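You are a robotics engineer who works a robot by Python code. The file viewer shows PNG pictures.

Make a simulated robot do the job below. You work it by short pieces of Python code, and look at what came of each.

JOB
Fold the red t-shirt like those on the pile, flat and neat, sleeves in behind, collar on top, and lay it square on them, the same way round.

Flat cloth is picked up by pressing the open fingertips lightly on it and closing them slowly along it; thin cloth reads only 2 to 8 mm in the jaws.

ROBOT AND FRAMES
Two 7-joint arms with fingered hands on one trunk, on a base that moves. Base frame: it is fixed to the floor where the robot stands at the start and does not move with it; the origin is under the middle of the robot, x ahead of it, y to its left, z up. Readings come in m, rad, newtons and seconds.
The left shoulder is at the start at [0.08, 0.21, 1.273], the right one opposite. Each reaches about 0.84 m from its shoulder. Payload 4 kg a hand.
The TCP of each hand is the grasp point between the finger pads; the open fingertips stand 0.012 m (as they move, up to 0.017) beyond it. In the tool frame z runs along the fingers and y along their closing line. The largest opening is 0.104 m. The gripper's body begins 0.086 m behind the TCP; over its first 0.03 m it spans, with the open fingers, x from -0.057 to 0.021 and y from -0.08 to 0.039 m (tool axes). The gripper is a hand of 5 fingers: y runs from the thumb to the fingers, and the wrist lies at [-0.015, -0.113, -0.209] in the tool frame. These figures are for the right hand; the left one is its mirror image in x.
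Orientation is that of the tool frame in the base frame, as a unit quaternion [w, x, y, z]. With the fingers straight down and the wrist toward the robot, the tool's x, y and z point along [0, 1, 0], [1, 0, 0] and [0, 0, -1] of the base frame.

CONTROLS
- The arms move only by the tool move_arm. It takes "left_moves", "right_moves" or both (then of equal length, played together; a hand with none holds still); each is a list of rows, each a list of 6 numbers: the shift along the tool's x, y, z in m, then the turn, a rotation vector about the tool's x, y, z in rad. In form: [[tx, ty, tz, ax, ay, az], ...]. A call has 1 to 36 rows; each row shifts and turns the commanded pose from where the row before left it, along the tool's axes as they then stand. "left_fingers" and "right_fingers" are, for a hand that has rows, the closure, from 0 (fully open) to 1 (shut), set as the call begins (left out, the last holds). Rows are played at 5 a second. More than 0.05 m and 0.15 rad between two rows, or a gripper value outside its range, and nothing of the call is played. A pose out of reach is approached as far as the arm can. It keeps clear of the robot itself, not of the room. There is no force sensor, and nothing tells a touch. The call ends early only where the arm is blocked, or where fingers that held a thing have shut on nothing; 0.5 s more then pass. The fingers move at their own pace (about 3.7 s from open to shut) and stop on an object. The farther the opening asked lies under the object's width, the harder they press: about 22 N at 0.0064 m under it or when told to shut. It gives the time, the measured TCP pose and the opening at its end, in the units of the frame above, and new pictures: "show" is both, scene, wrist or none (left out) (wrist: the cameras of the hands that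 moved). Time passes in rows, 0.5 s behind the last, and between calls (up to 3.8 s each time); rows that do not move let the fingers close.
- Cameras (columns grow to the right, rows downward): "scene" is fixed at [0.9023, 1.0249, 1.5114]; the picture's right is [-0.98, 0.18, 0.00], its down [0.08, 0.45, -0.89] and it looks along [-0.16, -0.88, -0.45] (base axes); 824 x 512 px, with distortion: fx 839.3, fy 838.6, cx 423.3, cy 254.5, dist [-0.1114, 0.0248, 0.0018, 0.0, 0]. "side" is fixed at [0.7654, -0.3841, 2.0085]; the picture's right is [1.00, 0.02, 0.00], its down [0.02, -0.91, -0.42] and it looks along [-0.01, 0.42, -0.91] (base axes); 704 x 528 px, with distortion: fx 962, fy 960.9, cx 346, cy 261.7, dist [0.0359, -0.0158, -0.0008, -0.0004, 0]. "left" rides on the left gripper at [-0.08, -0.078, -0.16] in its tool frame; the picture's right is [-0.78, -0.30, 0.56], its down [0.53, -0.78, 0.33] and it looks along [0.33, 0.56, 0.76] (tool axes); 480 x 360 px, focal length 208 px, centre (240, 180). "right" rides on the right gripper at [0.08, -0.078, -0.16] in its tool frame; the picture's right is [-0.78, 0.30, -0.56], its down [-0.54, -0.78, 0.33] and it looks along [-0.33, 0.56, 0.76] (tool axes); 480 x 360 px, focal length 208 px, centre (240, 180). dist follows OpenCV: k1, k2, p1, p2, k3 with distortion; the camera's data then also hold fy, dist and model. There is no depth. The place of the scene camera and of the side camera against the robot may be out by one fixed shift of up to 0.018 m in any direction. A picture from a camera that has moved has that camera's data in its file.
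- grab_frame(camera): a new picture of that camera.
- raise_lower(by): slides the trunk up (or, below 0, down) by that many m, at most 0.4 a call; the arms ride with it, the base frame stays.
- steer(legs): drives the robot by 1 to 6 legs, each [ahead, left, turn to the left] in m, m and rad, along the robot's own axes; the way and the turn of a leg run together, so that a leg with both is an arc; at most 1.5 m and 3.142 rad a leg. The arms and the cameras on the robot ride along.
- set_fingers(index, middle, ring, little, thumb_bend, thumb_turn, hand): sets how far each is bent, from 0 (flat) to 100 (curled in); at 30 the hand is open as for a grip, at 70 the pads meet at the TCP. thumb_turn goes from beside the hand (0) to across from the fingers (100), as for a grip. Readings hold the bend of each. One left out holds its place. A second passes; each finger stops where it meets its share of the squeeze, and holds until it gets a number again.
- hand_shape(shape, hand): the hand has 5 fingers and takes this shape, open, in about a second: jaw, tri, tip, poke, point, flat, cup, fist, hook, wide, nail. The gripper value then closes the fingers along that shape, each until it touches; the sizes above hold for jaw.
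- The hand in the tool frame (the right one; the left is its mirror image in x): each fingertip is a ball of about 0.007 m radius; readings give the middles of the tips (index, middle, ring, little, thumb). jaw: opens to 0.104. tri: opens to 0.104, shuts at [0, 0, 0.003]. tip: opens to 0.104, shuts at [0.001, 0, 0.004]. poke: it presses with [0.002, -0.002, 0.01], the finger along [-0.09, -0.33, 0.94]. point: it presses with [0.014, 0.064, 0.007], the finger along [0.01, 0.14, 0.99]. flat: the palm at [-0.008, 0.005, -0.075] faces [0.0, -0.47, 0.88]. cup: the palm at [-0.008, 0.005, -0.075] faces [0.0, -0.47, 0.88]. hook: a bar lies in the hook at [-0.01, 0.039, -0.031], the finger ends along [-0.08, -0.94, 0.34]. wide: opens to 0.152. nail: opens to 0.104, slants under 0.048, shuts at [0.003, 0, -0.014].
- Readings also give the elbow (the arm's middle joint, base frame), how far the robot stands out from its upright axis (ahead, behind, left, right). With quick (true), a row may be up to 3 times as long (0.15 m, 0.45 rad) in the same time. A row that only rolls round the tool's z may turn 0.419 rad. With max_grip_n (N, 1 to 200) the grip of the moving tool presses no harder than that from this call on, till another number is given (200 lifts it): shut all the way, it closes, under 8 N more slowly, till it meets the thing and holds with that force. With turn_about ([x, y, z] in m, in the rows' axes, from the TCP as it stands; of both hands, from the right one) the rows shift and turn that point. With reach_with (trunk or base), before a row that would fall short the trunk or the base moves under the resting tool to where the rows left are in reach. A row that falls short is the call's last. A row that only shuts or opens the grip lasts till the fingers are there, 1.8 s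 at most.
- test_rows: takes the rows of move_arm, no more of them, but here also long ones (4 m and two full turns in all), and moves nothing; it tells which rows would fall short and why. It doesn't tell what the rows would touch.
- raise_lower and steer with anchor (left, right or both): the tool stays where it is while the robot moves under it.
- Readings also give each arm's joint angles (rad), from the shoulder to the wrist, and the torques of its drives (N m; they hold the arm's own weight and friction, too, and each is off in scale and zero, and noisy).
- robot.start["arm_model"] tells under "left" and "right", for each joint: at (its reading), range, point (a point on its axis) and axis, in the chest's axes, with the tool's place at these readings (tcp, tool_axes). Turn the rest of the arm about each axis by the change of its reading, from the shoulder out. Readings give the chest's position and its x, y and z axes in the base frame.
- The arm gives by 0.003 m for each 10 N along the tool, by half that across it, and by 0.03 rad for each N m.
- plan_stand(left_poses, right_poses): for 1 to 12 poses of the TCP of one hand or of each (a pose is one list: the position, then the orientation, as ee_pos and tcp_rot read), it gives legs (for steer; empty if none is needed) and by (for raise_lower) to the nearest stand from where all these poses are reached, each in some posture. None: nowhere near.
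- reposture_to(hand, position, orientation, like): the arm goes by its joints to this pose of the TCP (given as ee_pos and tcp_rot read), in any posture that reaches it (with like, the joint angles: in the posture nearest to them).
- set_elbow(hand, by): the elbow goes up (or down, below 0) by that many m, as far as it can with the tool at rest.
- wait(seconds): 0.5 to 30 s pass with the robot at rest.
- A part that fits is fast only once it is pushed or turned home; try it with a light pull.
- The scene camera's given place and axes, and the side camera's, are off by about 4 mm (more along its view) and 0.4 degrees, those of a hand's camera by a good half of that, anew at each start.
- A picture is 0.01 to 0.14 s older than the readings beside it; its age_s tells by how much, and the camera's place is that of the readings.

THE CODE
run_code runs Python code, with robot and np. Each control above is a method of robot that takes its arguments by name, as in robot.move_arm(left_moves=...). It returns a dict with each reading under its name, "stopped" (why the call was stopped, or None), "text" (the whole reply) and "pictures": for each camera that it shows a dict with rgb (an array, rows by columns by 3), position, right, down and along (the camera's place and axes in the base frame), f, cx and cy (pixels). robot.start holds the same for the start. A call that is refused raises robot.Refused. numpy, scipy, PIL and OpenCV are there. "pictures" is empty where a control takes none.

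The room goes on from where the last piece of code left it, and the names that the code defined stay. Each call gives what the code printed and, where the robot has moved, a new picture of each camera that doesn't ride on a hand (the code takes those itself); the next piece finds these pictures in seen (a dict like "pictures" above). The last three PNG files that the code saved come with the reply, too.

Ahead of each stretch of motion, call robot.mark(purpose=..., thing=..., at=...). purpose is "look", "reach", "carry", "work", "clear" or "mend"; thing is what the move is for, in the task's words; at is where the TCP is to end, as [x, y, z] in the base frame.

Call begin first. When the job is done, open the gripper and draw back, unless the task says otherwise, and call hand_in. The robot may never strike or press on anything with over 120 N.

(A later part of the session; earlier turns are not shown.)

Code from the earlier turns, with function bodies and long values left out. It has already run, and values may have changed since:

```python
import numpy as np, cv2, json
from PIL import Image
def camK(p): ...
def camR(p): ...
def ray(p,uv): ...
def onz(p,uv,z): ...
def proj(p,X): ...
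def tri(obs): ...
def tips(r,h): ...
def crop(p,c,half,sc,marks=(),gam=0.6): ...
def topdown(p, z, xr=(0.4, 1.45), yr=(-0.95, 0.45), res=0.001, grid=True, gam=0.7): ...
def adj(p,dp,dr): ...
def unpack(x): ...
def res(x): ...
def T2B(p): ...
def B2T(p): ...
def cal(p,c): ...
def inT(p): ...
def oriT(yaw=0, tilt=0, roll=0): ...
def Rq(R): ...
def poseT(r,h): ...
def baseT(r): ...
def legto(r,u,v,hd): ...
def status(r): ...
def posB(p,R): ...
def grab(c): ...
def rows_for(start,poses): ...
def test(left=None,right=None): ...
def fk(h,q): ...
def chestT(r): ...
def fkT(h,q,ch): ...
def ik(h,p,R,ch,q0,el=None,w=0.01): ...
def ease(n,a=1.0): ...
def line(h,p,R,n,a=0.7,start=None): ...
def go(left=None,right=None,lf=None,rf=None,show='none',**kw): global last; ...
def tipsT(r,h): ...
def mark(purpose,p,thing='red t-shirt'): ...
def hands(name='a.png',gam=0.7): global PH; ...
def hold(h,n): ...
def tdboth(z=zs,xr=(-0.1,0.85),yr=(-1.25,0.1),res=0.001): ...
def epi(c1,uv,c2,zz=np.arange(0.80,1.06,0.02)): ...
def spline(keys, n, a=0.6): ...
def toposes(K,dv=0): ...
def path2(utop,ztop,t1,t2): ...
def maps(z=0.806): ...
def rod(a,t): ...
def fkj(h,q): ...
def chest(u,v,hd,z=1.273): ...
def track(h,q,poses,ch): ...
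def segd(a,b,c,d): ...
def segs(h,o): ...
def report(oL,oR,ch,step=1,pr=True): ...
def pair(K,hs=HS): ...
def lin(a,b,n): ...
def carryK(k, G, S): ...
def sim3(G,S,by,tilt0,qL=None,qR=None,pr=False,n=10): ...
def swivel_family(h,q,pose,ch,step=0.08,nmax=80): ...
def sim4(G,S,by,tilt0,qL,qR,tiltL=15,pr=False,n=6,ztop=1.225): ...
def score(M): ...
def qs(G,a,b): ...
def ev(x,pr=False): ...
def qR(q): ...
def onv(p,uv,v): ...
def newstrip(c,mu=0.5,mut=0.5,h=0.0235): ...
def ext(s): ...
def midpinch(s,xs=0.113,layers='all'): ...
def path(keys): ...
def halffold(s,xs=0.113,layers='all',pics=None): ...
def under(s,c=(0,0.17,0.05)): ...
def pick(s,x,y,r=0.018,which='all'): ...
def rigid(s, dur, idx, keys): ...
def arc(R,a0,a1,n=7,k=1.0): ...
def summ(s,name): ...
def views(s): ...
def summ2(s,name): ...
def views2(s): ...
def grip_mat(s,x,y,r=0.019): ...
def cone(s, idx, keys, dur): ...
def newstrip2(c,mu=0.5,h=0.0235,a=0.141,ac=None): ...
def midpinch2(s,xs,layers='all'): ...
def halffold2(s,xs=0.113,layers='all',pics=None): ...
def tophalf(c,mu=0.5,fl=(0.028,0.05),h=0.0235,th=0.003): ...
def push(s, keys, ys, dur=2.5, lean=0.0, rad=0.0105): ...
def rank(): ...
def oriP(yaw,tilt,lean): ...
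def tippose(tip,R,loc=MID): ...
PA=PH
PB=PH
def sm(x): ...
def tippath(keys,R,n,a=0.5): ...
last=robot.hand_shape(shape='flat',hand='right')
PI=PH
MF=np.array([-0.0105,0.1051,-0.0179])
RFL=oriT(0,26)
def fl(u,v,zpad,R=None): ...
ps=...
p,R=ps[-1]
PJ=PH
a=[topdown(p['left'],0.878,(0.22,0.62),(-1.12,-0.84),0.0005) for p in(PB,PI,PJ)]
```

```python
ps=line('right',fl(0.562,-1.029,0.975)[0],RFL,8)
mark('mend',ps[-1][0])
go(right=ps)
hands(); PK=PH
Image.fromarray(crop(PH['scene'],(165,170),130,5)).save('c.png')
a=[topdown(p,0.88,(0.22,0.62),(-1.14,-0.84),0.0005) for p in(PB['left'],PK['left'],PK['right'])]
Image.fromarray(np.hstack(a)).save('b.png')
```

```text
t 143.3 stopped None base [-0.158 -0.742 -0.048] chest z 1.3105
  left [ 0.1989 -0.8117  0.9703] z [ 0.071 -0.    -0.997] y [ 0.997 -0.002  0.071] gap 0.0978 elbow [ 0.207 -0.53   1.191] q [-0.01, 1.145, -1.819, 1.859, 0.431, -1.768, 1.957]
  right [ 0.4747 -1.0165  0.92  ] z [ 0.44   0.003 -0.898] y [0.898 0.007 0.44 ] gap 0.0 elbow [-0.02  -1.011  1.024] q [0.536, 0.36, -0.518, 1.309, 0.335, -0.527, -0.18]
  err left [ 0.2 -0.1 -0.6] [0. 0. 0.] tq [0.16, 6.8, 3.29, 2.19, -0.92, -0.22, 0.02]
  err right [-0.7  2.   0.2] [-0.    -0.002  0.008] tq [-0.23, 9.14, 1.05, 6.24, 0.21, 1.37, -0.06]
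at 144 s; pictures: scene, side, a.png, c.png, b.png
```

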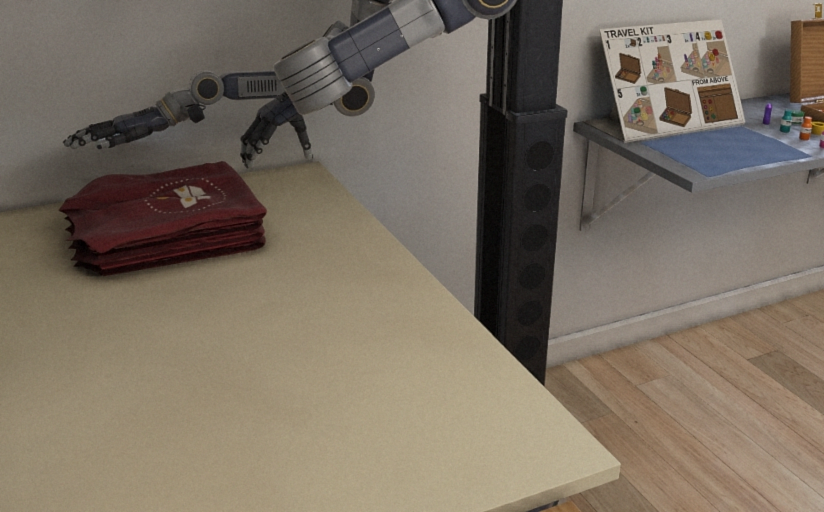

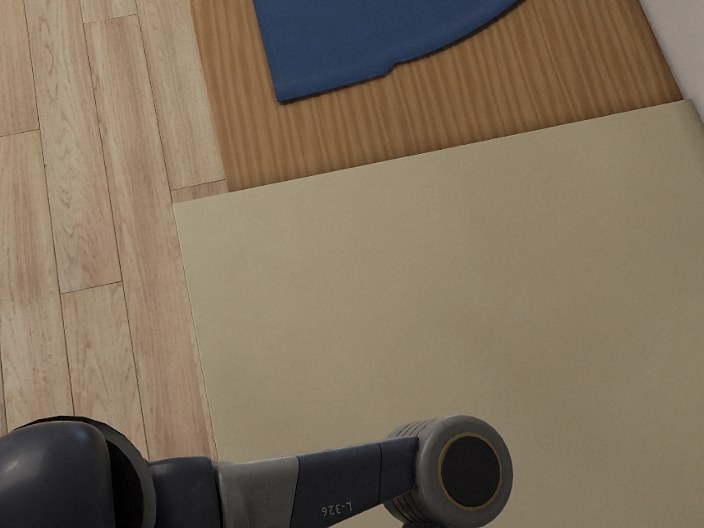

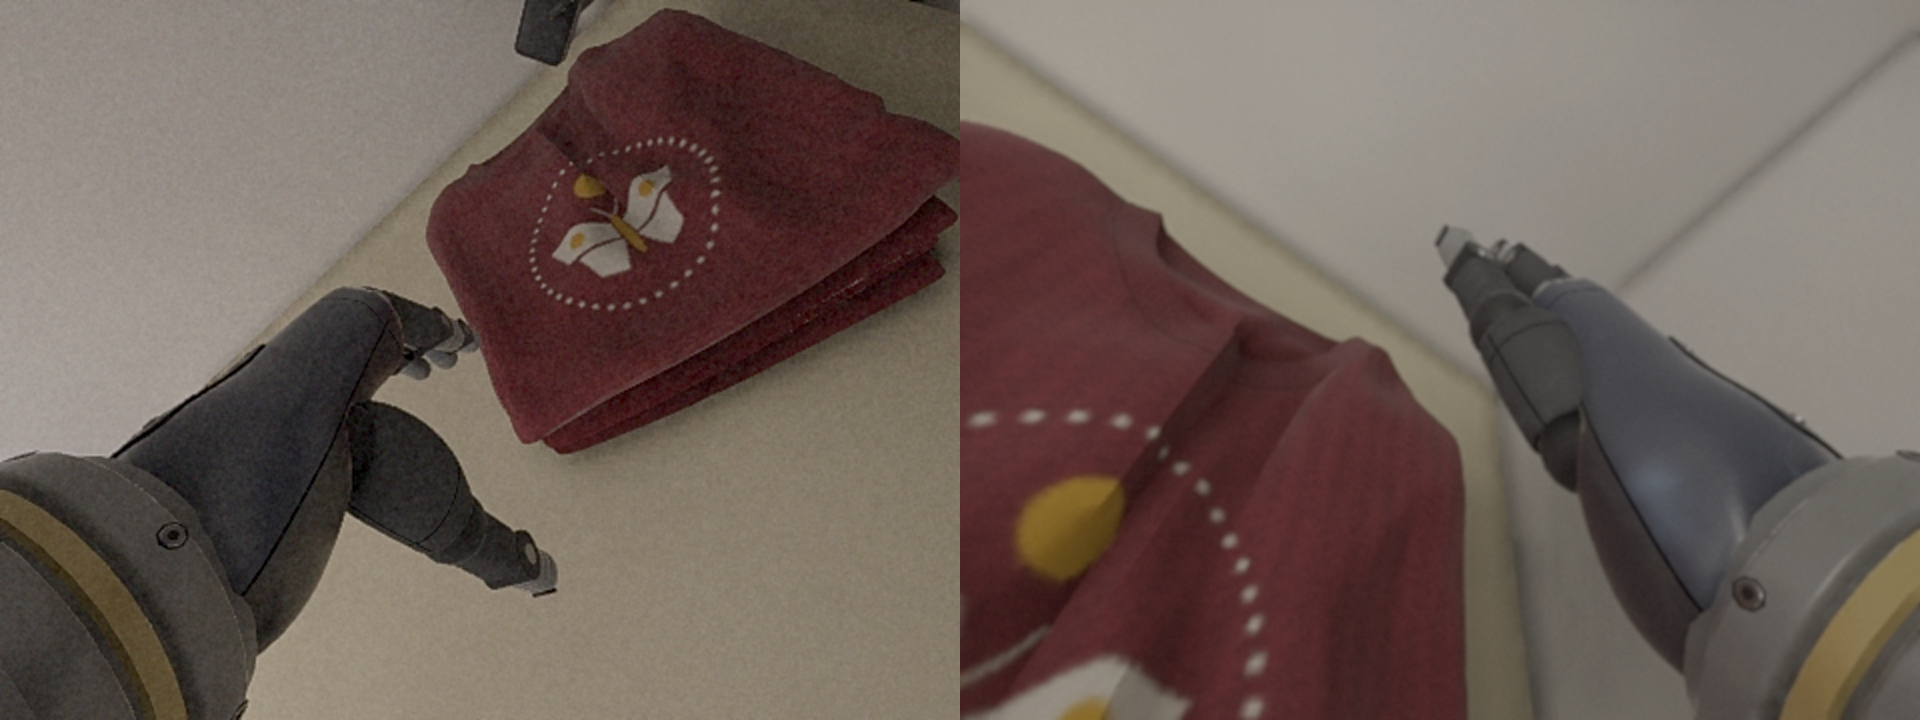

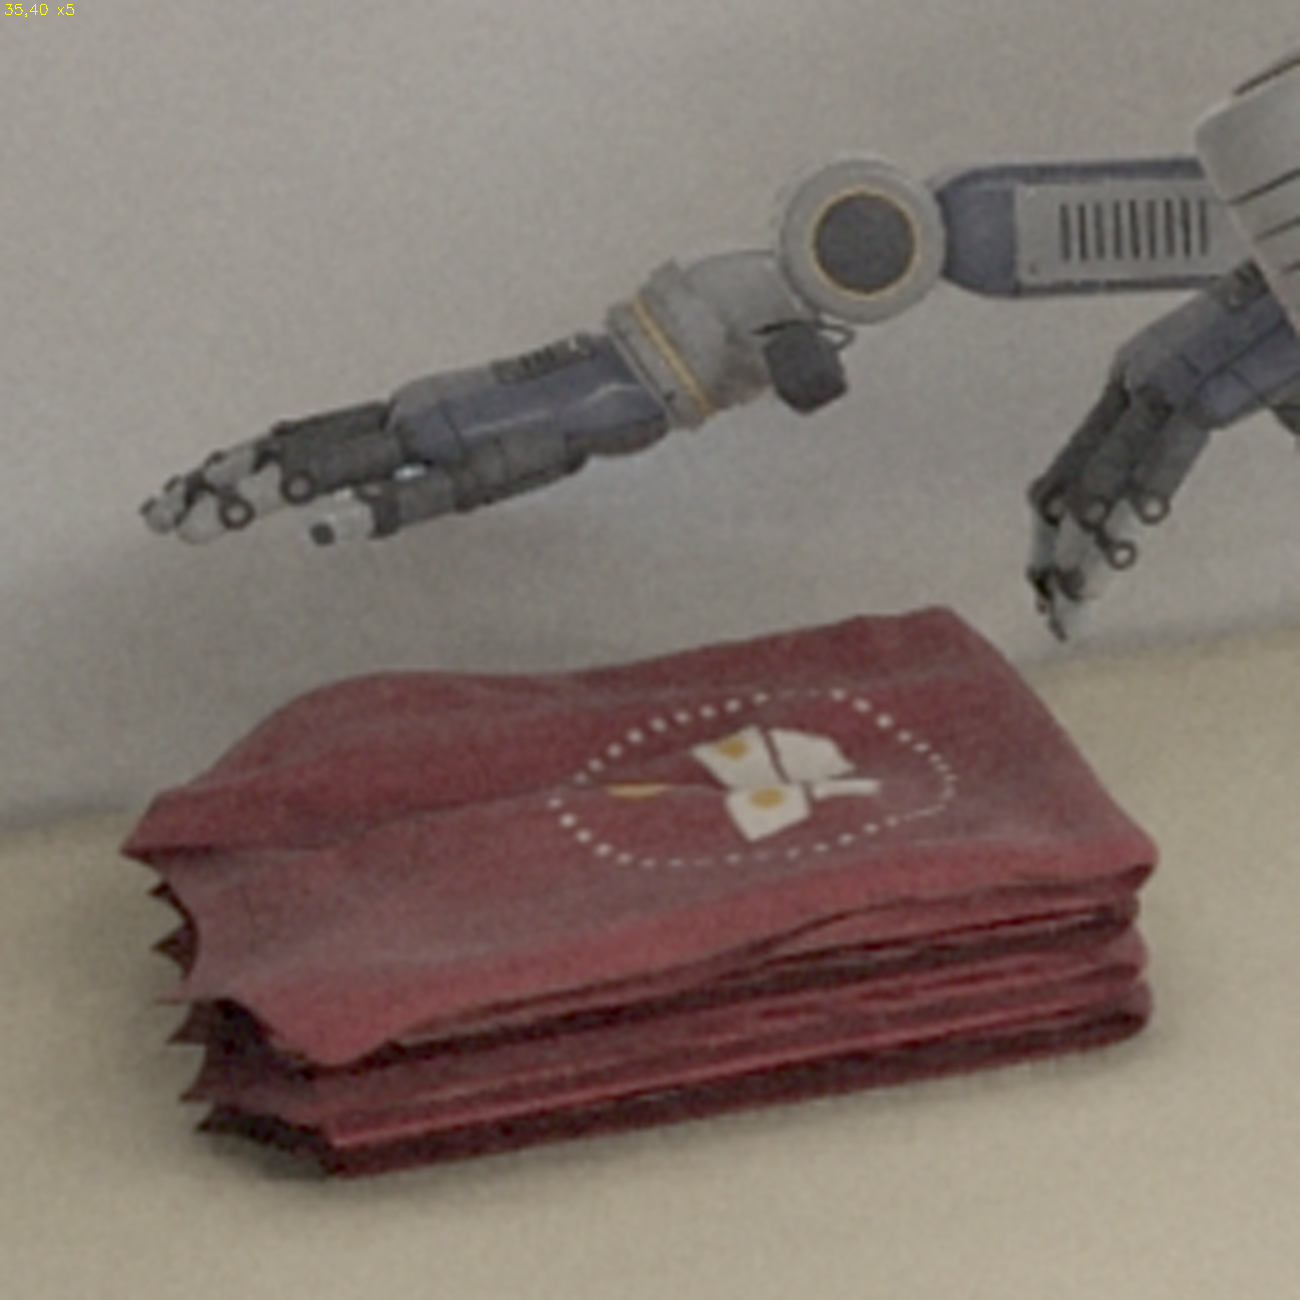

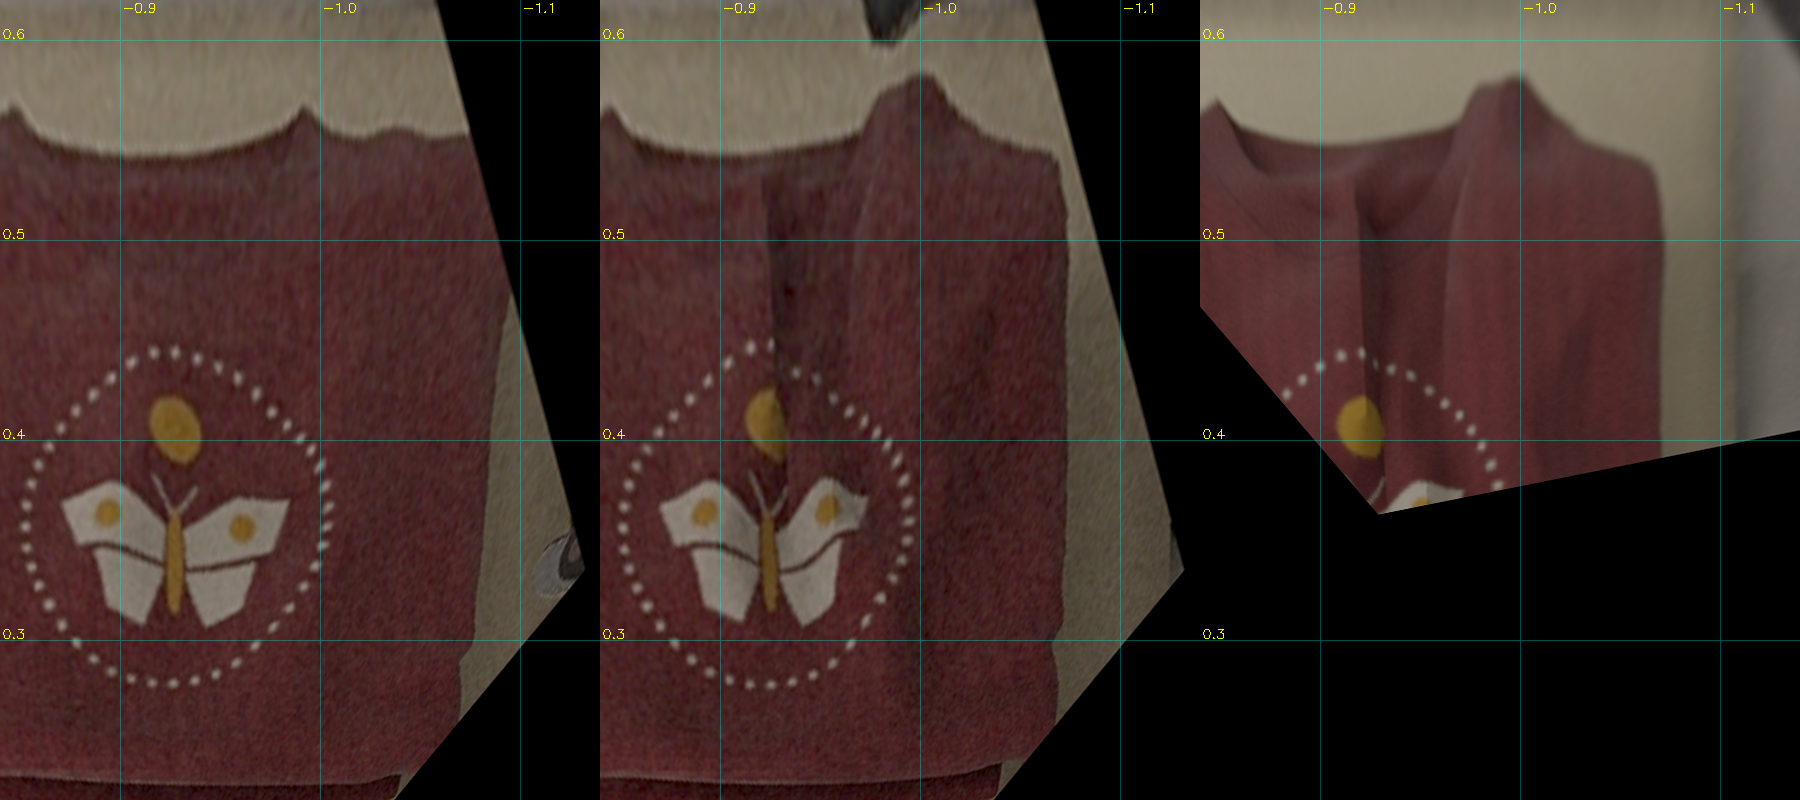

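```python
def redmask(p):
    im=cv2.GaussianBlur(p['rgb'].astype(np.float32),(0,0),0.8); r,g,b=im[...,0],im[...,1],im[...,2]
    return (r-g)/(r+g+1)
def hull(Ps,us,vs,zs,thr=0.15):
    U,V,Z=np.meshgrid(us,vs,zs,indexing='ij'); W=np.stack([U,V,Z],-1).reshape(-1,3); ok=np.ones(len(W),bool)
    for p in Ps:
        m=(redmask(p)>thr).astype(np.uint8); m=cv2.morphologyEx(m,cv2.MORPH_OPEN,np.ones((2,2)))
        cs,_=cv2.findContours(m,cv2.RETR_EXTERNAL,cv2.CHAIN_APPROX_NONE); c=max(cs,key=cv2.contourArea); m=np.zeros_like(m); cv2.drawContours(m,[c],-1,1,-1)
        uv=np.round(proj(p,W)).astype(int); ins=(uv[:,0]>=0)&(uv[:,0]<m.shape[1])&(uv[:,1]>=0)&(uv[:,1]<m.shape[0])
        val=np.ones(len(W),bool); val[ins]=m[uv[ins,1],uv[ins,0]]>0; ok&=val
    return ok.reshape(U.shape)
us=np.array([0.3,0.35,0.4,0.44,0.48,0.51,0.54,0.57]); vs=np.arange(-0.96,-1.121,-0.01); zs=np.arange(0.84,0.95,0.002)
np.set_printoptions(linewidth=200)
print('v   ',(vs*100).round().astype(int))
for nm,Ps in(('before',[PA['scene'],PA['left'],PA['right'],PB['left']]),('hump',[PI['scene'],PI['left']]),('now',[PK['scene'],PK['left']])):
    H=hull(Ps,us,vs,zs); print(nm)
    for i,u_ in enumerate(us): print(u_,np.array([int(round((zs[np.where(H[i,j])[0].max()]-0.849)*1000)) if H[i,j].any() else 0 for j in range(len(vs))]))
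Image.fromarray(np.vstack([crop(p['scene'],(165,215),120,6)[330:950] for p in(PA,PK)])).save('c.png')
```

```text
v    [ -96  -97  -98  -99 -100 -101 -102 -103 -104 -105 -106 -107 -108 -109 -110 -111 -112]
before
0.3 [73 69 65 63 57 53 47 45 41 37 35 31 17  0  0  0  0]
0.35 [71 67 63 59 57 51 47 43 41 37 33 29 27 11  0  0  0]
0.4 [69 67 63 57 53 51 47 43 39 37 33 29 25 23 -5  0  0]
0.44 [69 65 61 57 55 51 47 43 39 37 33 29 25 19 13  0  0]
0.48 [67 65 61 59 55 51 47 43 39 35 31 27 23 19 17 -3  0]
0.51 [49 53 55 53 49 49 49 45 41 37 33 31 27 23 19 15  0]
0.54 [31 33 35 39 35 33 33 35 35 33 35 31 27 23 21 17  1]
0.57 [15 15 17 21 23 17 17 15 17 17 13  9  7  3 -1 -5 -9]
hump
0.3 [69 65 61 61 57 53 49 47 41 37 33 23 11 -1  0 15 11]
0.35 [67 65 61 57 55 51 47 43 41 37 31 27 17  3  0  0  0]
0.4 [67 65 61 57 53 49 45 41 37 33 31 27 21  5 -9  0  0]
0.44 [73 69 65 61 59 55 51 47 45 41 37 31 19  5 -9  0  0]
0.48 [73 79 77 73 69 65 63 59 55 51 43 27 15 37 35 31 27]
0.51 [49 61 67 69 69 69 61 59 59 59 55 53 49 45 41 39 35]
0.54 [31 37 45 53 53 55 51 45 43 43 39 35 31 29 25 21 17]
0.57 [15 15 27 33 37 39 39 35 29 27 25 21 17  7  9  7  3]
now
0.3 [71 67 63 61 57 53 49 47 41 37 35 23 13 -1  0 15 11]
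0.35 [67 65 61 57 55 51 45 41 37 35 31 27 17  5 -9  0  0]
0.4 [65 63 59 55 51 49 45 41 37 33 31 27 21  7 -7  0  0]
0.44 [69 65 61 57 55 51 47 43 39 37 33 29 19  7 -7  0  0]
0.48 [73 73 71 67 63 59 57 53 49 43 39 35 19  7 -7 21 19]
0.51 [51 61 63 63 59 53 51 49 47 43 41 33 19 29 27 23 19]
0.54 [31 37 45 49 47 41 39 33 31 31 29 25 17  5 13  9  7]
0.57 [15 17 25 31 31 27 25 21 17 13  9  5  1 -3 -7  0  0]
at 144 s; pictures: c.png
```

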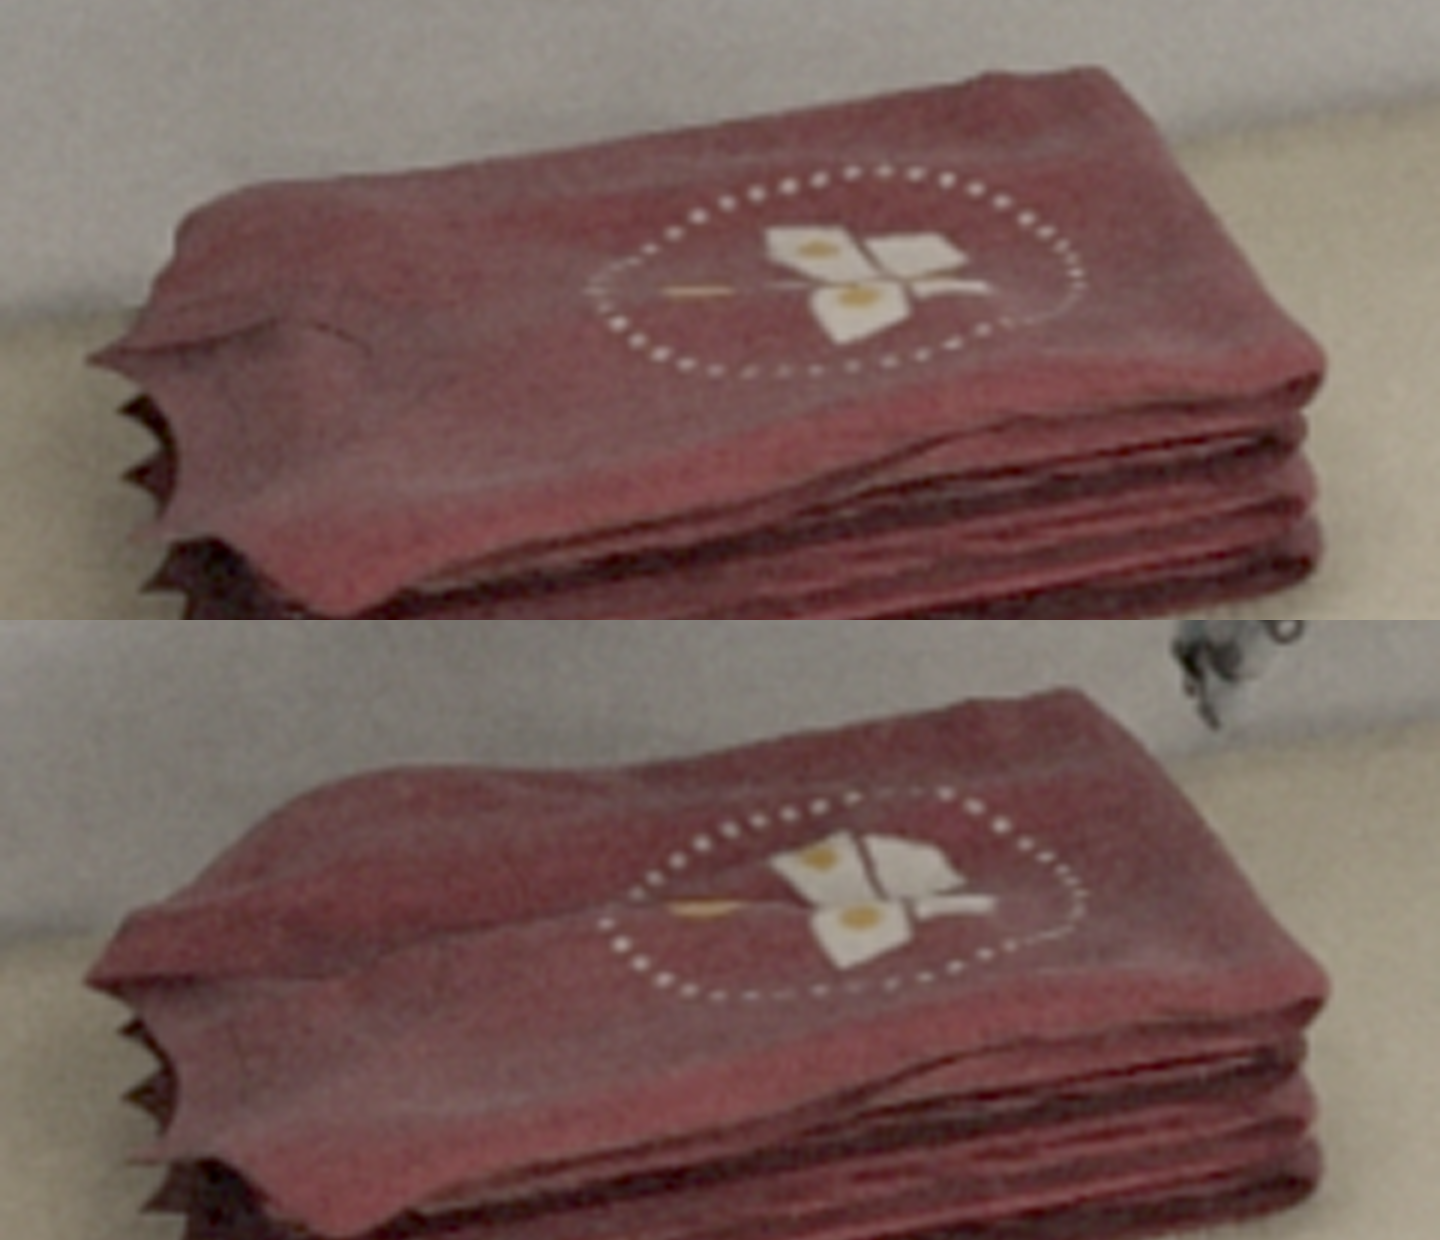

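```python
fr=[grab('scene') for i in range(4)]
av=dict(fr[0]); av['rgb']=np.mean([f_['rgb'].astype(float) for f_ in fr],0)
def enh(p,x0,y0,w,h,sc,lo=None,hi=None):
    im=p['rgb'][y0:y0+h,x0:x0+w].astype(np.float32); im=cv2.resize(im,None,fx=sc,fy=sc,interpolation=cv2.INTER_CUBIC)
    return np.clip((im-(lo or 20))/((hi or 120)-(lo or 20))*255,0,255).astype(np.uint8)
im=enh(av,55,150,220,130,8,15,105)
im2=im.copy()
for v_,z_,col in((-0.985,0.89,(0,255,0)),(-1.05,0.89,(0,255,255)),(-0.80,0.89,(255,255,0))):
    for u_ in np.arange(0.25,0.61,0.05):
        x,y=proj(av,np.array([[u_,v_,z_]]))[0]; cv2.circle(im2,(int((x-55+.5)*8),int((y-150+.5)*8)),3,col,-1)
Image.fromarray(im2).save('c.png')
```

```text
at 146 s; pictures: c.png
```

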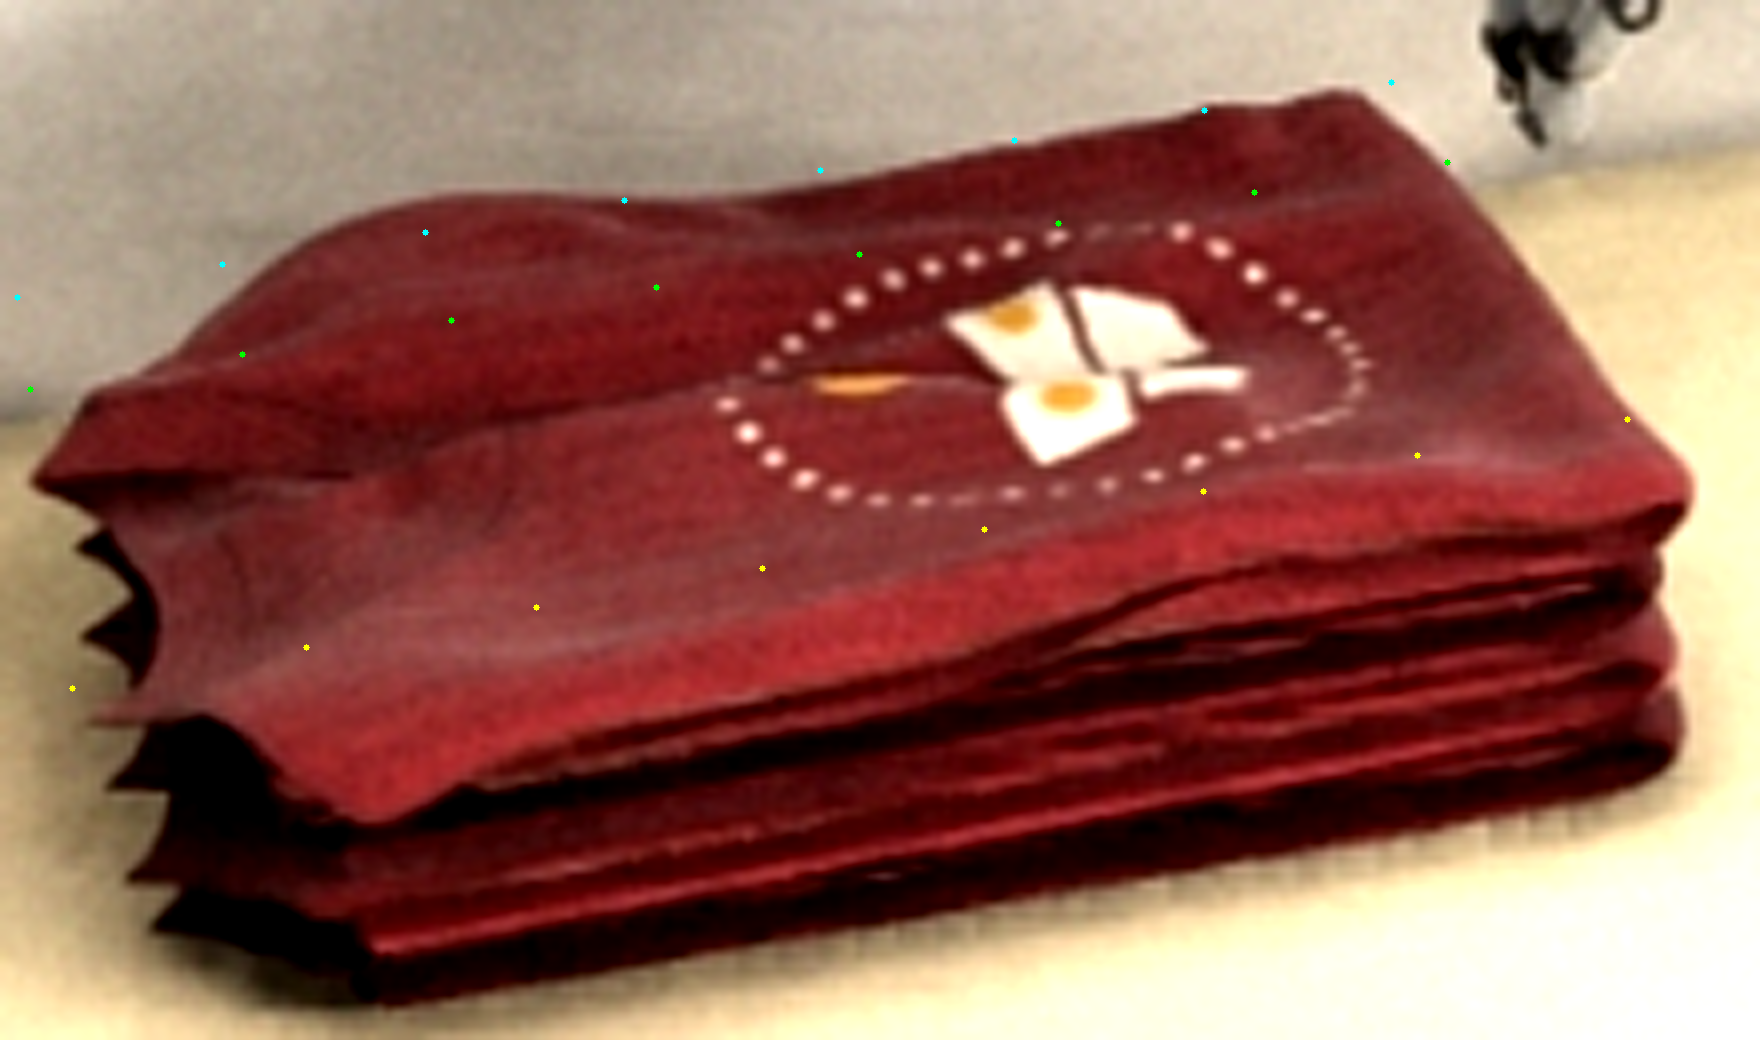

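```python
RF2=oriT(0,24)
ps=line('right',fl(0.532,-1.014,0.915,RF2)[0],RF2,5,a=0.4)
ps+=[fl(0.532,v_,z_,RF2) for v_,z_ in((-1.014,0.902),(-1.016,0.892),(-1.019,0.883),(-1.020,0.876),(-1.020,0.871),(-1.020,0.868),(-1.020,0.867),(-1.020,0.867))]
p,R=ps[-1]; print(p, (p+np.array([[0.08,-0.078,-0.16],[-0.008,0.005,-0.075],[-0.015,-0.113,-0.209]])@R.T).round(3))
mark('mend',ps[-1][0])
go(right=ps)
print(tipsT(last,'right').round(3),last['right_bend'])
hands(); PL=PH
Image.fromarray(crop(PH['scene'],(165,170),130,5)).save('c.png')
```

```text
[ 0.44326696 -1.0095      0.81489952] [[ 0.307 -0.93   0.929]
 [ 0.417 -1.018  0.885]
 [ 0.255 -1.024  0.96 ]]
t 148.8 stopped None base [-0.158 -0.742 -0.048] chest z 1.3106
  left [ 0.1987 -0.8115  0.9704] z [ 0.071 -0.    -0.997] y [ 0.997 -0.002  0.071] gap 0.0978 elbow [ 0.207 -0.529  1.191] q [-0.009, 1.145, -1.819, 1.859, 0.431, -1.766, 1.957]
  right [ 0.4436 -1.0075  0.8169] z [ 0.415 -0.001 -0.91 ] y [0.91  0.006 0.415] gap 0.0 elbow [-0.043 -1.     1.017] q [0.574, 0.272, -0.59, 1.087, 0.476, -0.257, -0.36]
  err left [ 0.   0.  -0.5] [0. 0. 0.] tq [0.13, 6.51, 3.26, 2.34, -0.91, -0.26, 0.04]
  err right [0.3 2.  2. ] [-0.003 -0.009  0.005] tq [-0.33, 6.02, 0.77, 4.45, 0.17, 0.53, -0.13]
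[[ 0.522 -0.994  0.88 ]
 [ 0.532 -1.018  0.88 ]
 [ 0.523 -1.04   0.88 ]
 [ 0.498 -1.062  0.881]
 [ 0.477 -0.966  0.884]] [0.0, 0.0, 0.0, 0.0, 70.0, 0.0]
at 149 s; pictures: scene, side, a.png, c.png
```

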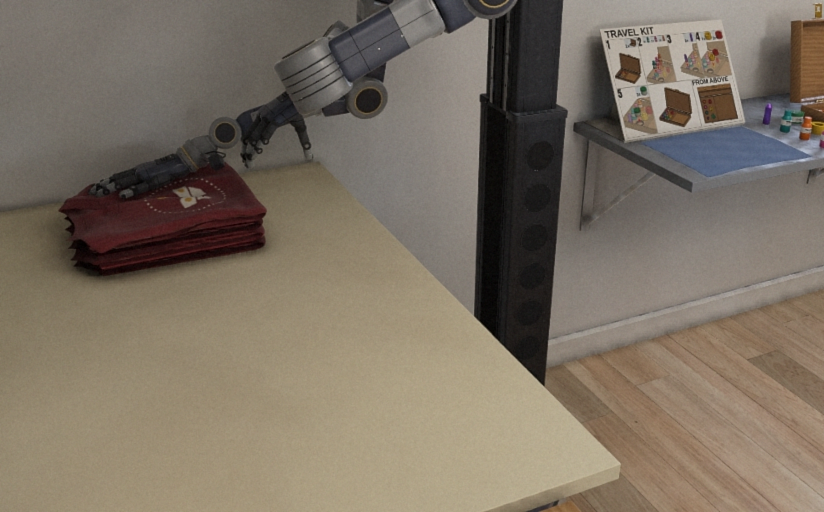

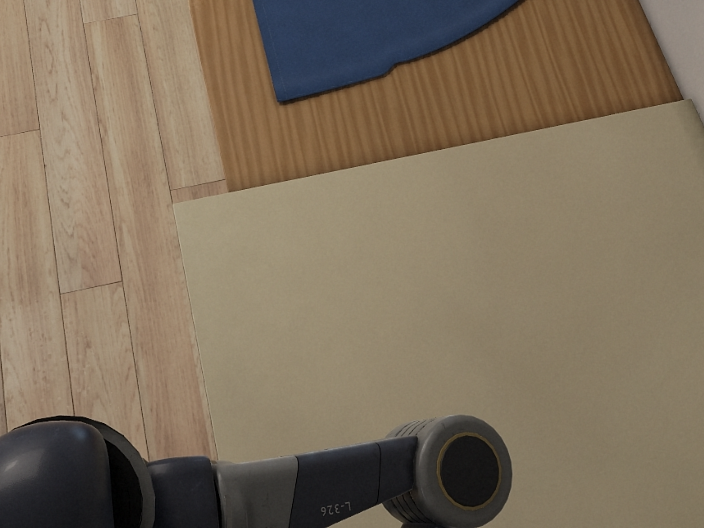

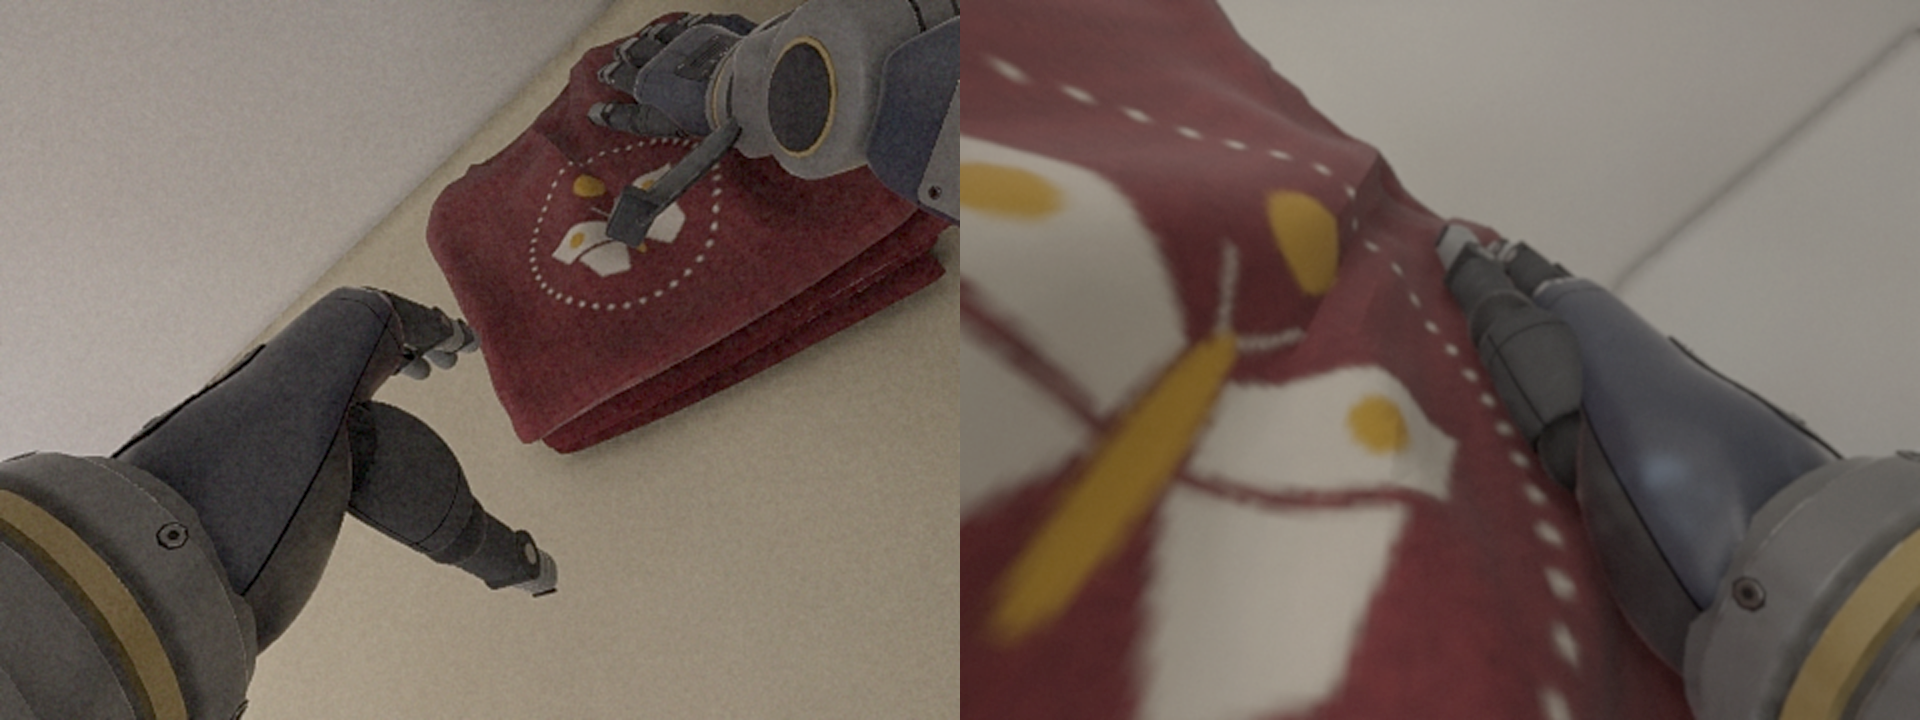

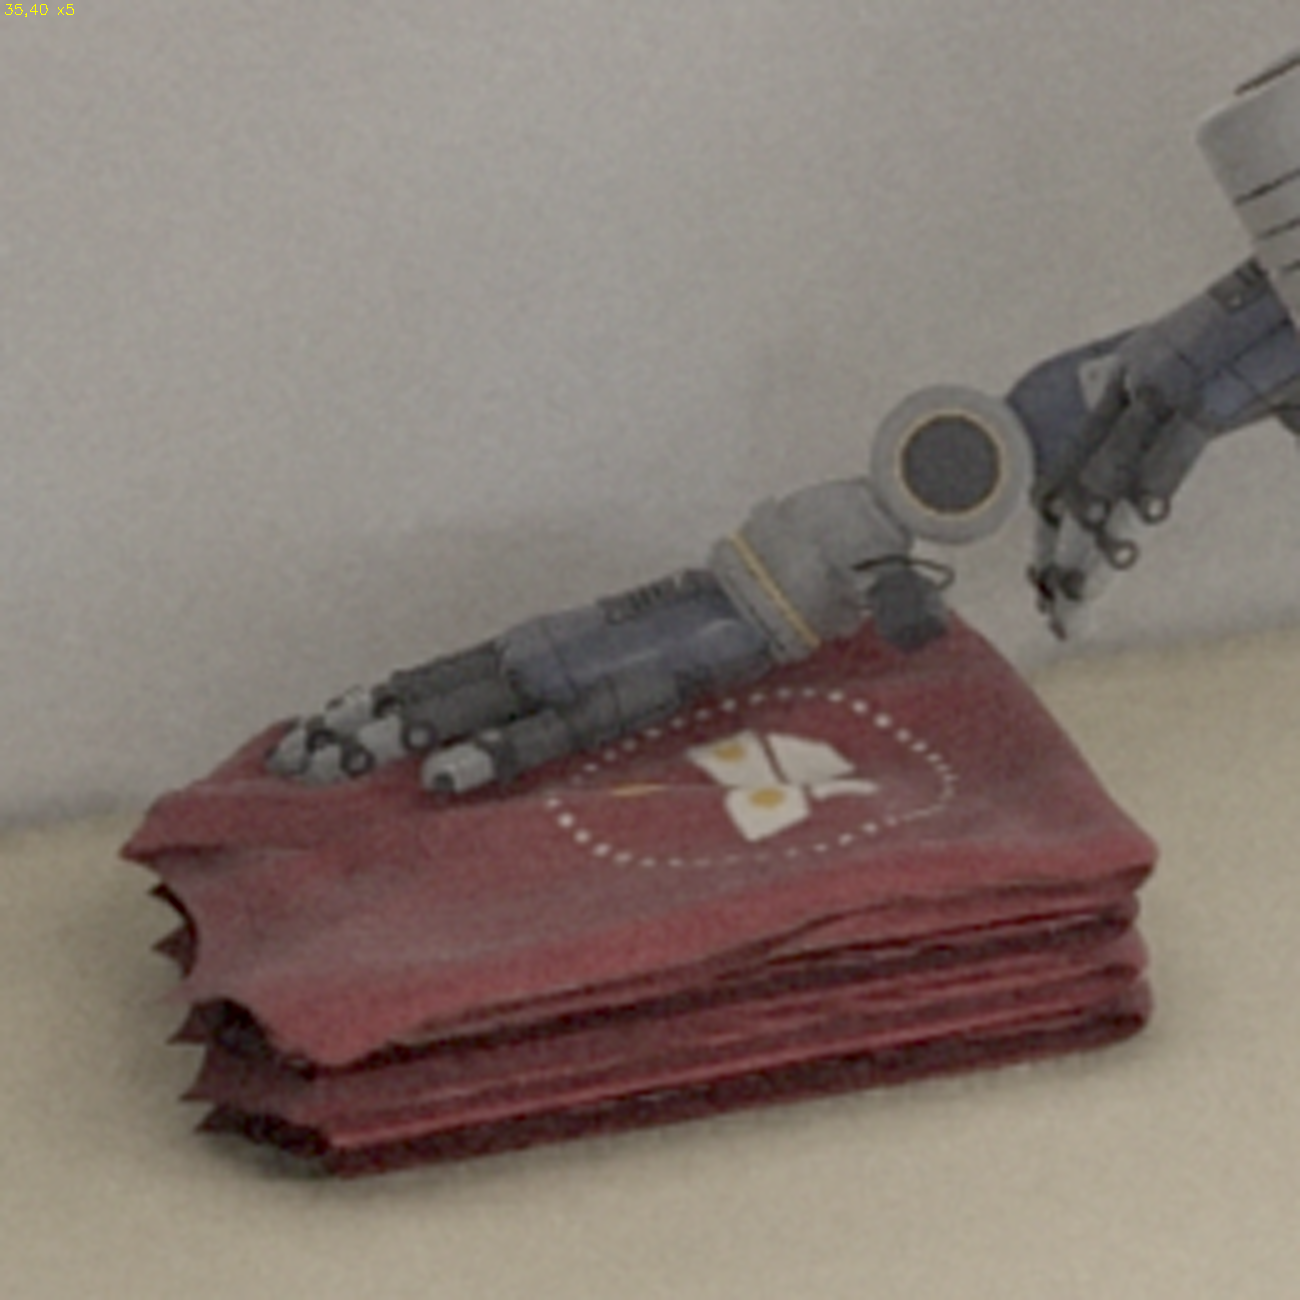

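```python
ps=line('right',fl(0.52,-1.022,0.985,RF2)[0],RF2,9)
ps=[fl(0.532,-1.020,0.873,RF2),fl(0.532,-1.020,0.882,RF2),fl(0.532,-1.020,0.895,RF2),fl(0.531,-1.020,0.912,RF2),fl(0.528,-1.021,0.932,RF2),fl(0.522,-1.023,0.953,RF2),fl(0.513,-1.026,0.972,RF2),fl(0.504,-1.029,0.987,RF2),fl(0.498,-1.031,0.995,RF2)]
mark('clear',ps[-1][0])
go(right=ps)
hands(); PM=PH
def sceneview(name='c.png'):
    av=dict(grab('scene')); av['rgb']=np.mean([grab('scene')['rgb'].astype(float) for i in range(3)],0)
    im2=enh(av,55,150,220,130,8,15,125)
    for v_,z_,col in((-0.985,0.89,(0,255,0)),(-1.05,0.89,(0,255,255)),(-0.80,0.89,(255,255,0))):
        for u_ in np.arange(0.25,0.61,0.05):
            x,y=proj(av,np.array([[u_,v_,z_]]))[0]; cv2.circle(im2,(int((x-55+.5)*8),int((y-150+.5)*8)),3,col,-1)
    Image.fromarray(im2).save(name)
sceneview()
a=[topdown(p,0.88,(0.22,0.62),(-1.14,-0.84),0.0005) for p in(PK['left'],PM['left'],PM['right'])]
Image.fromarray(np.hstack(a)).save('b.png')
```

```text
t 151.3 stopped None base [-0.158 -0.742 -0.048] chest z 1.3102
  left [ 0.1989 -0.8117  0.9703] z [ 0.071 -0.    -0.997] y [ 0.997 -0.002  0.071] gap 0.0978 elbow [ 0.207 -0.529  1.191] q [-0.01, 1.147, -1.817, 1.859, 0.433, -1.766, 1.957]
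  right [ 0.4089 -1.019   0.9423] z [ 0.407  0.003 -0.913] y [0.913 0.006 0.407] gap 0.0 elbow [-0.068 -0.985  1.012] q [0.681, 0.178, -0.538, 1.609, 0.339, -0.719, -0.278]
  err left [ 0.2 -0.1 -0.6] [0. 0. 0.] tq [0.16, 6.3, 3.19, 2.32, -0.91, -0.24, 0.02]
  err right [-0.3  1.5 -0.6] [ 0.    -0.001  0.007] tq [-0.18, 6.47, 0.62, 6.32, 0.4, 1.23, -0.06]
at 153 s; pictures: scene, side, a.png, c.png, b.png
```

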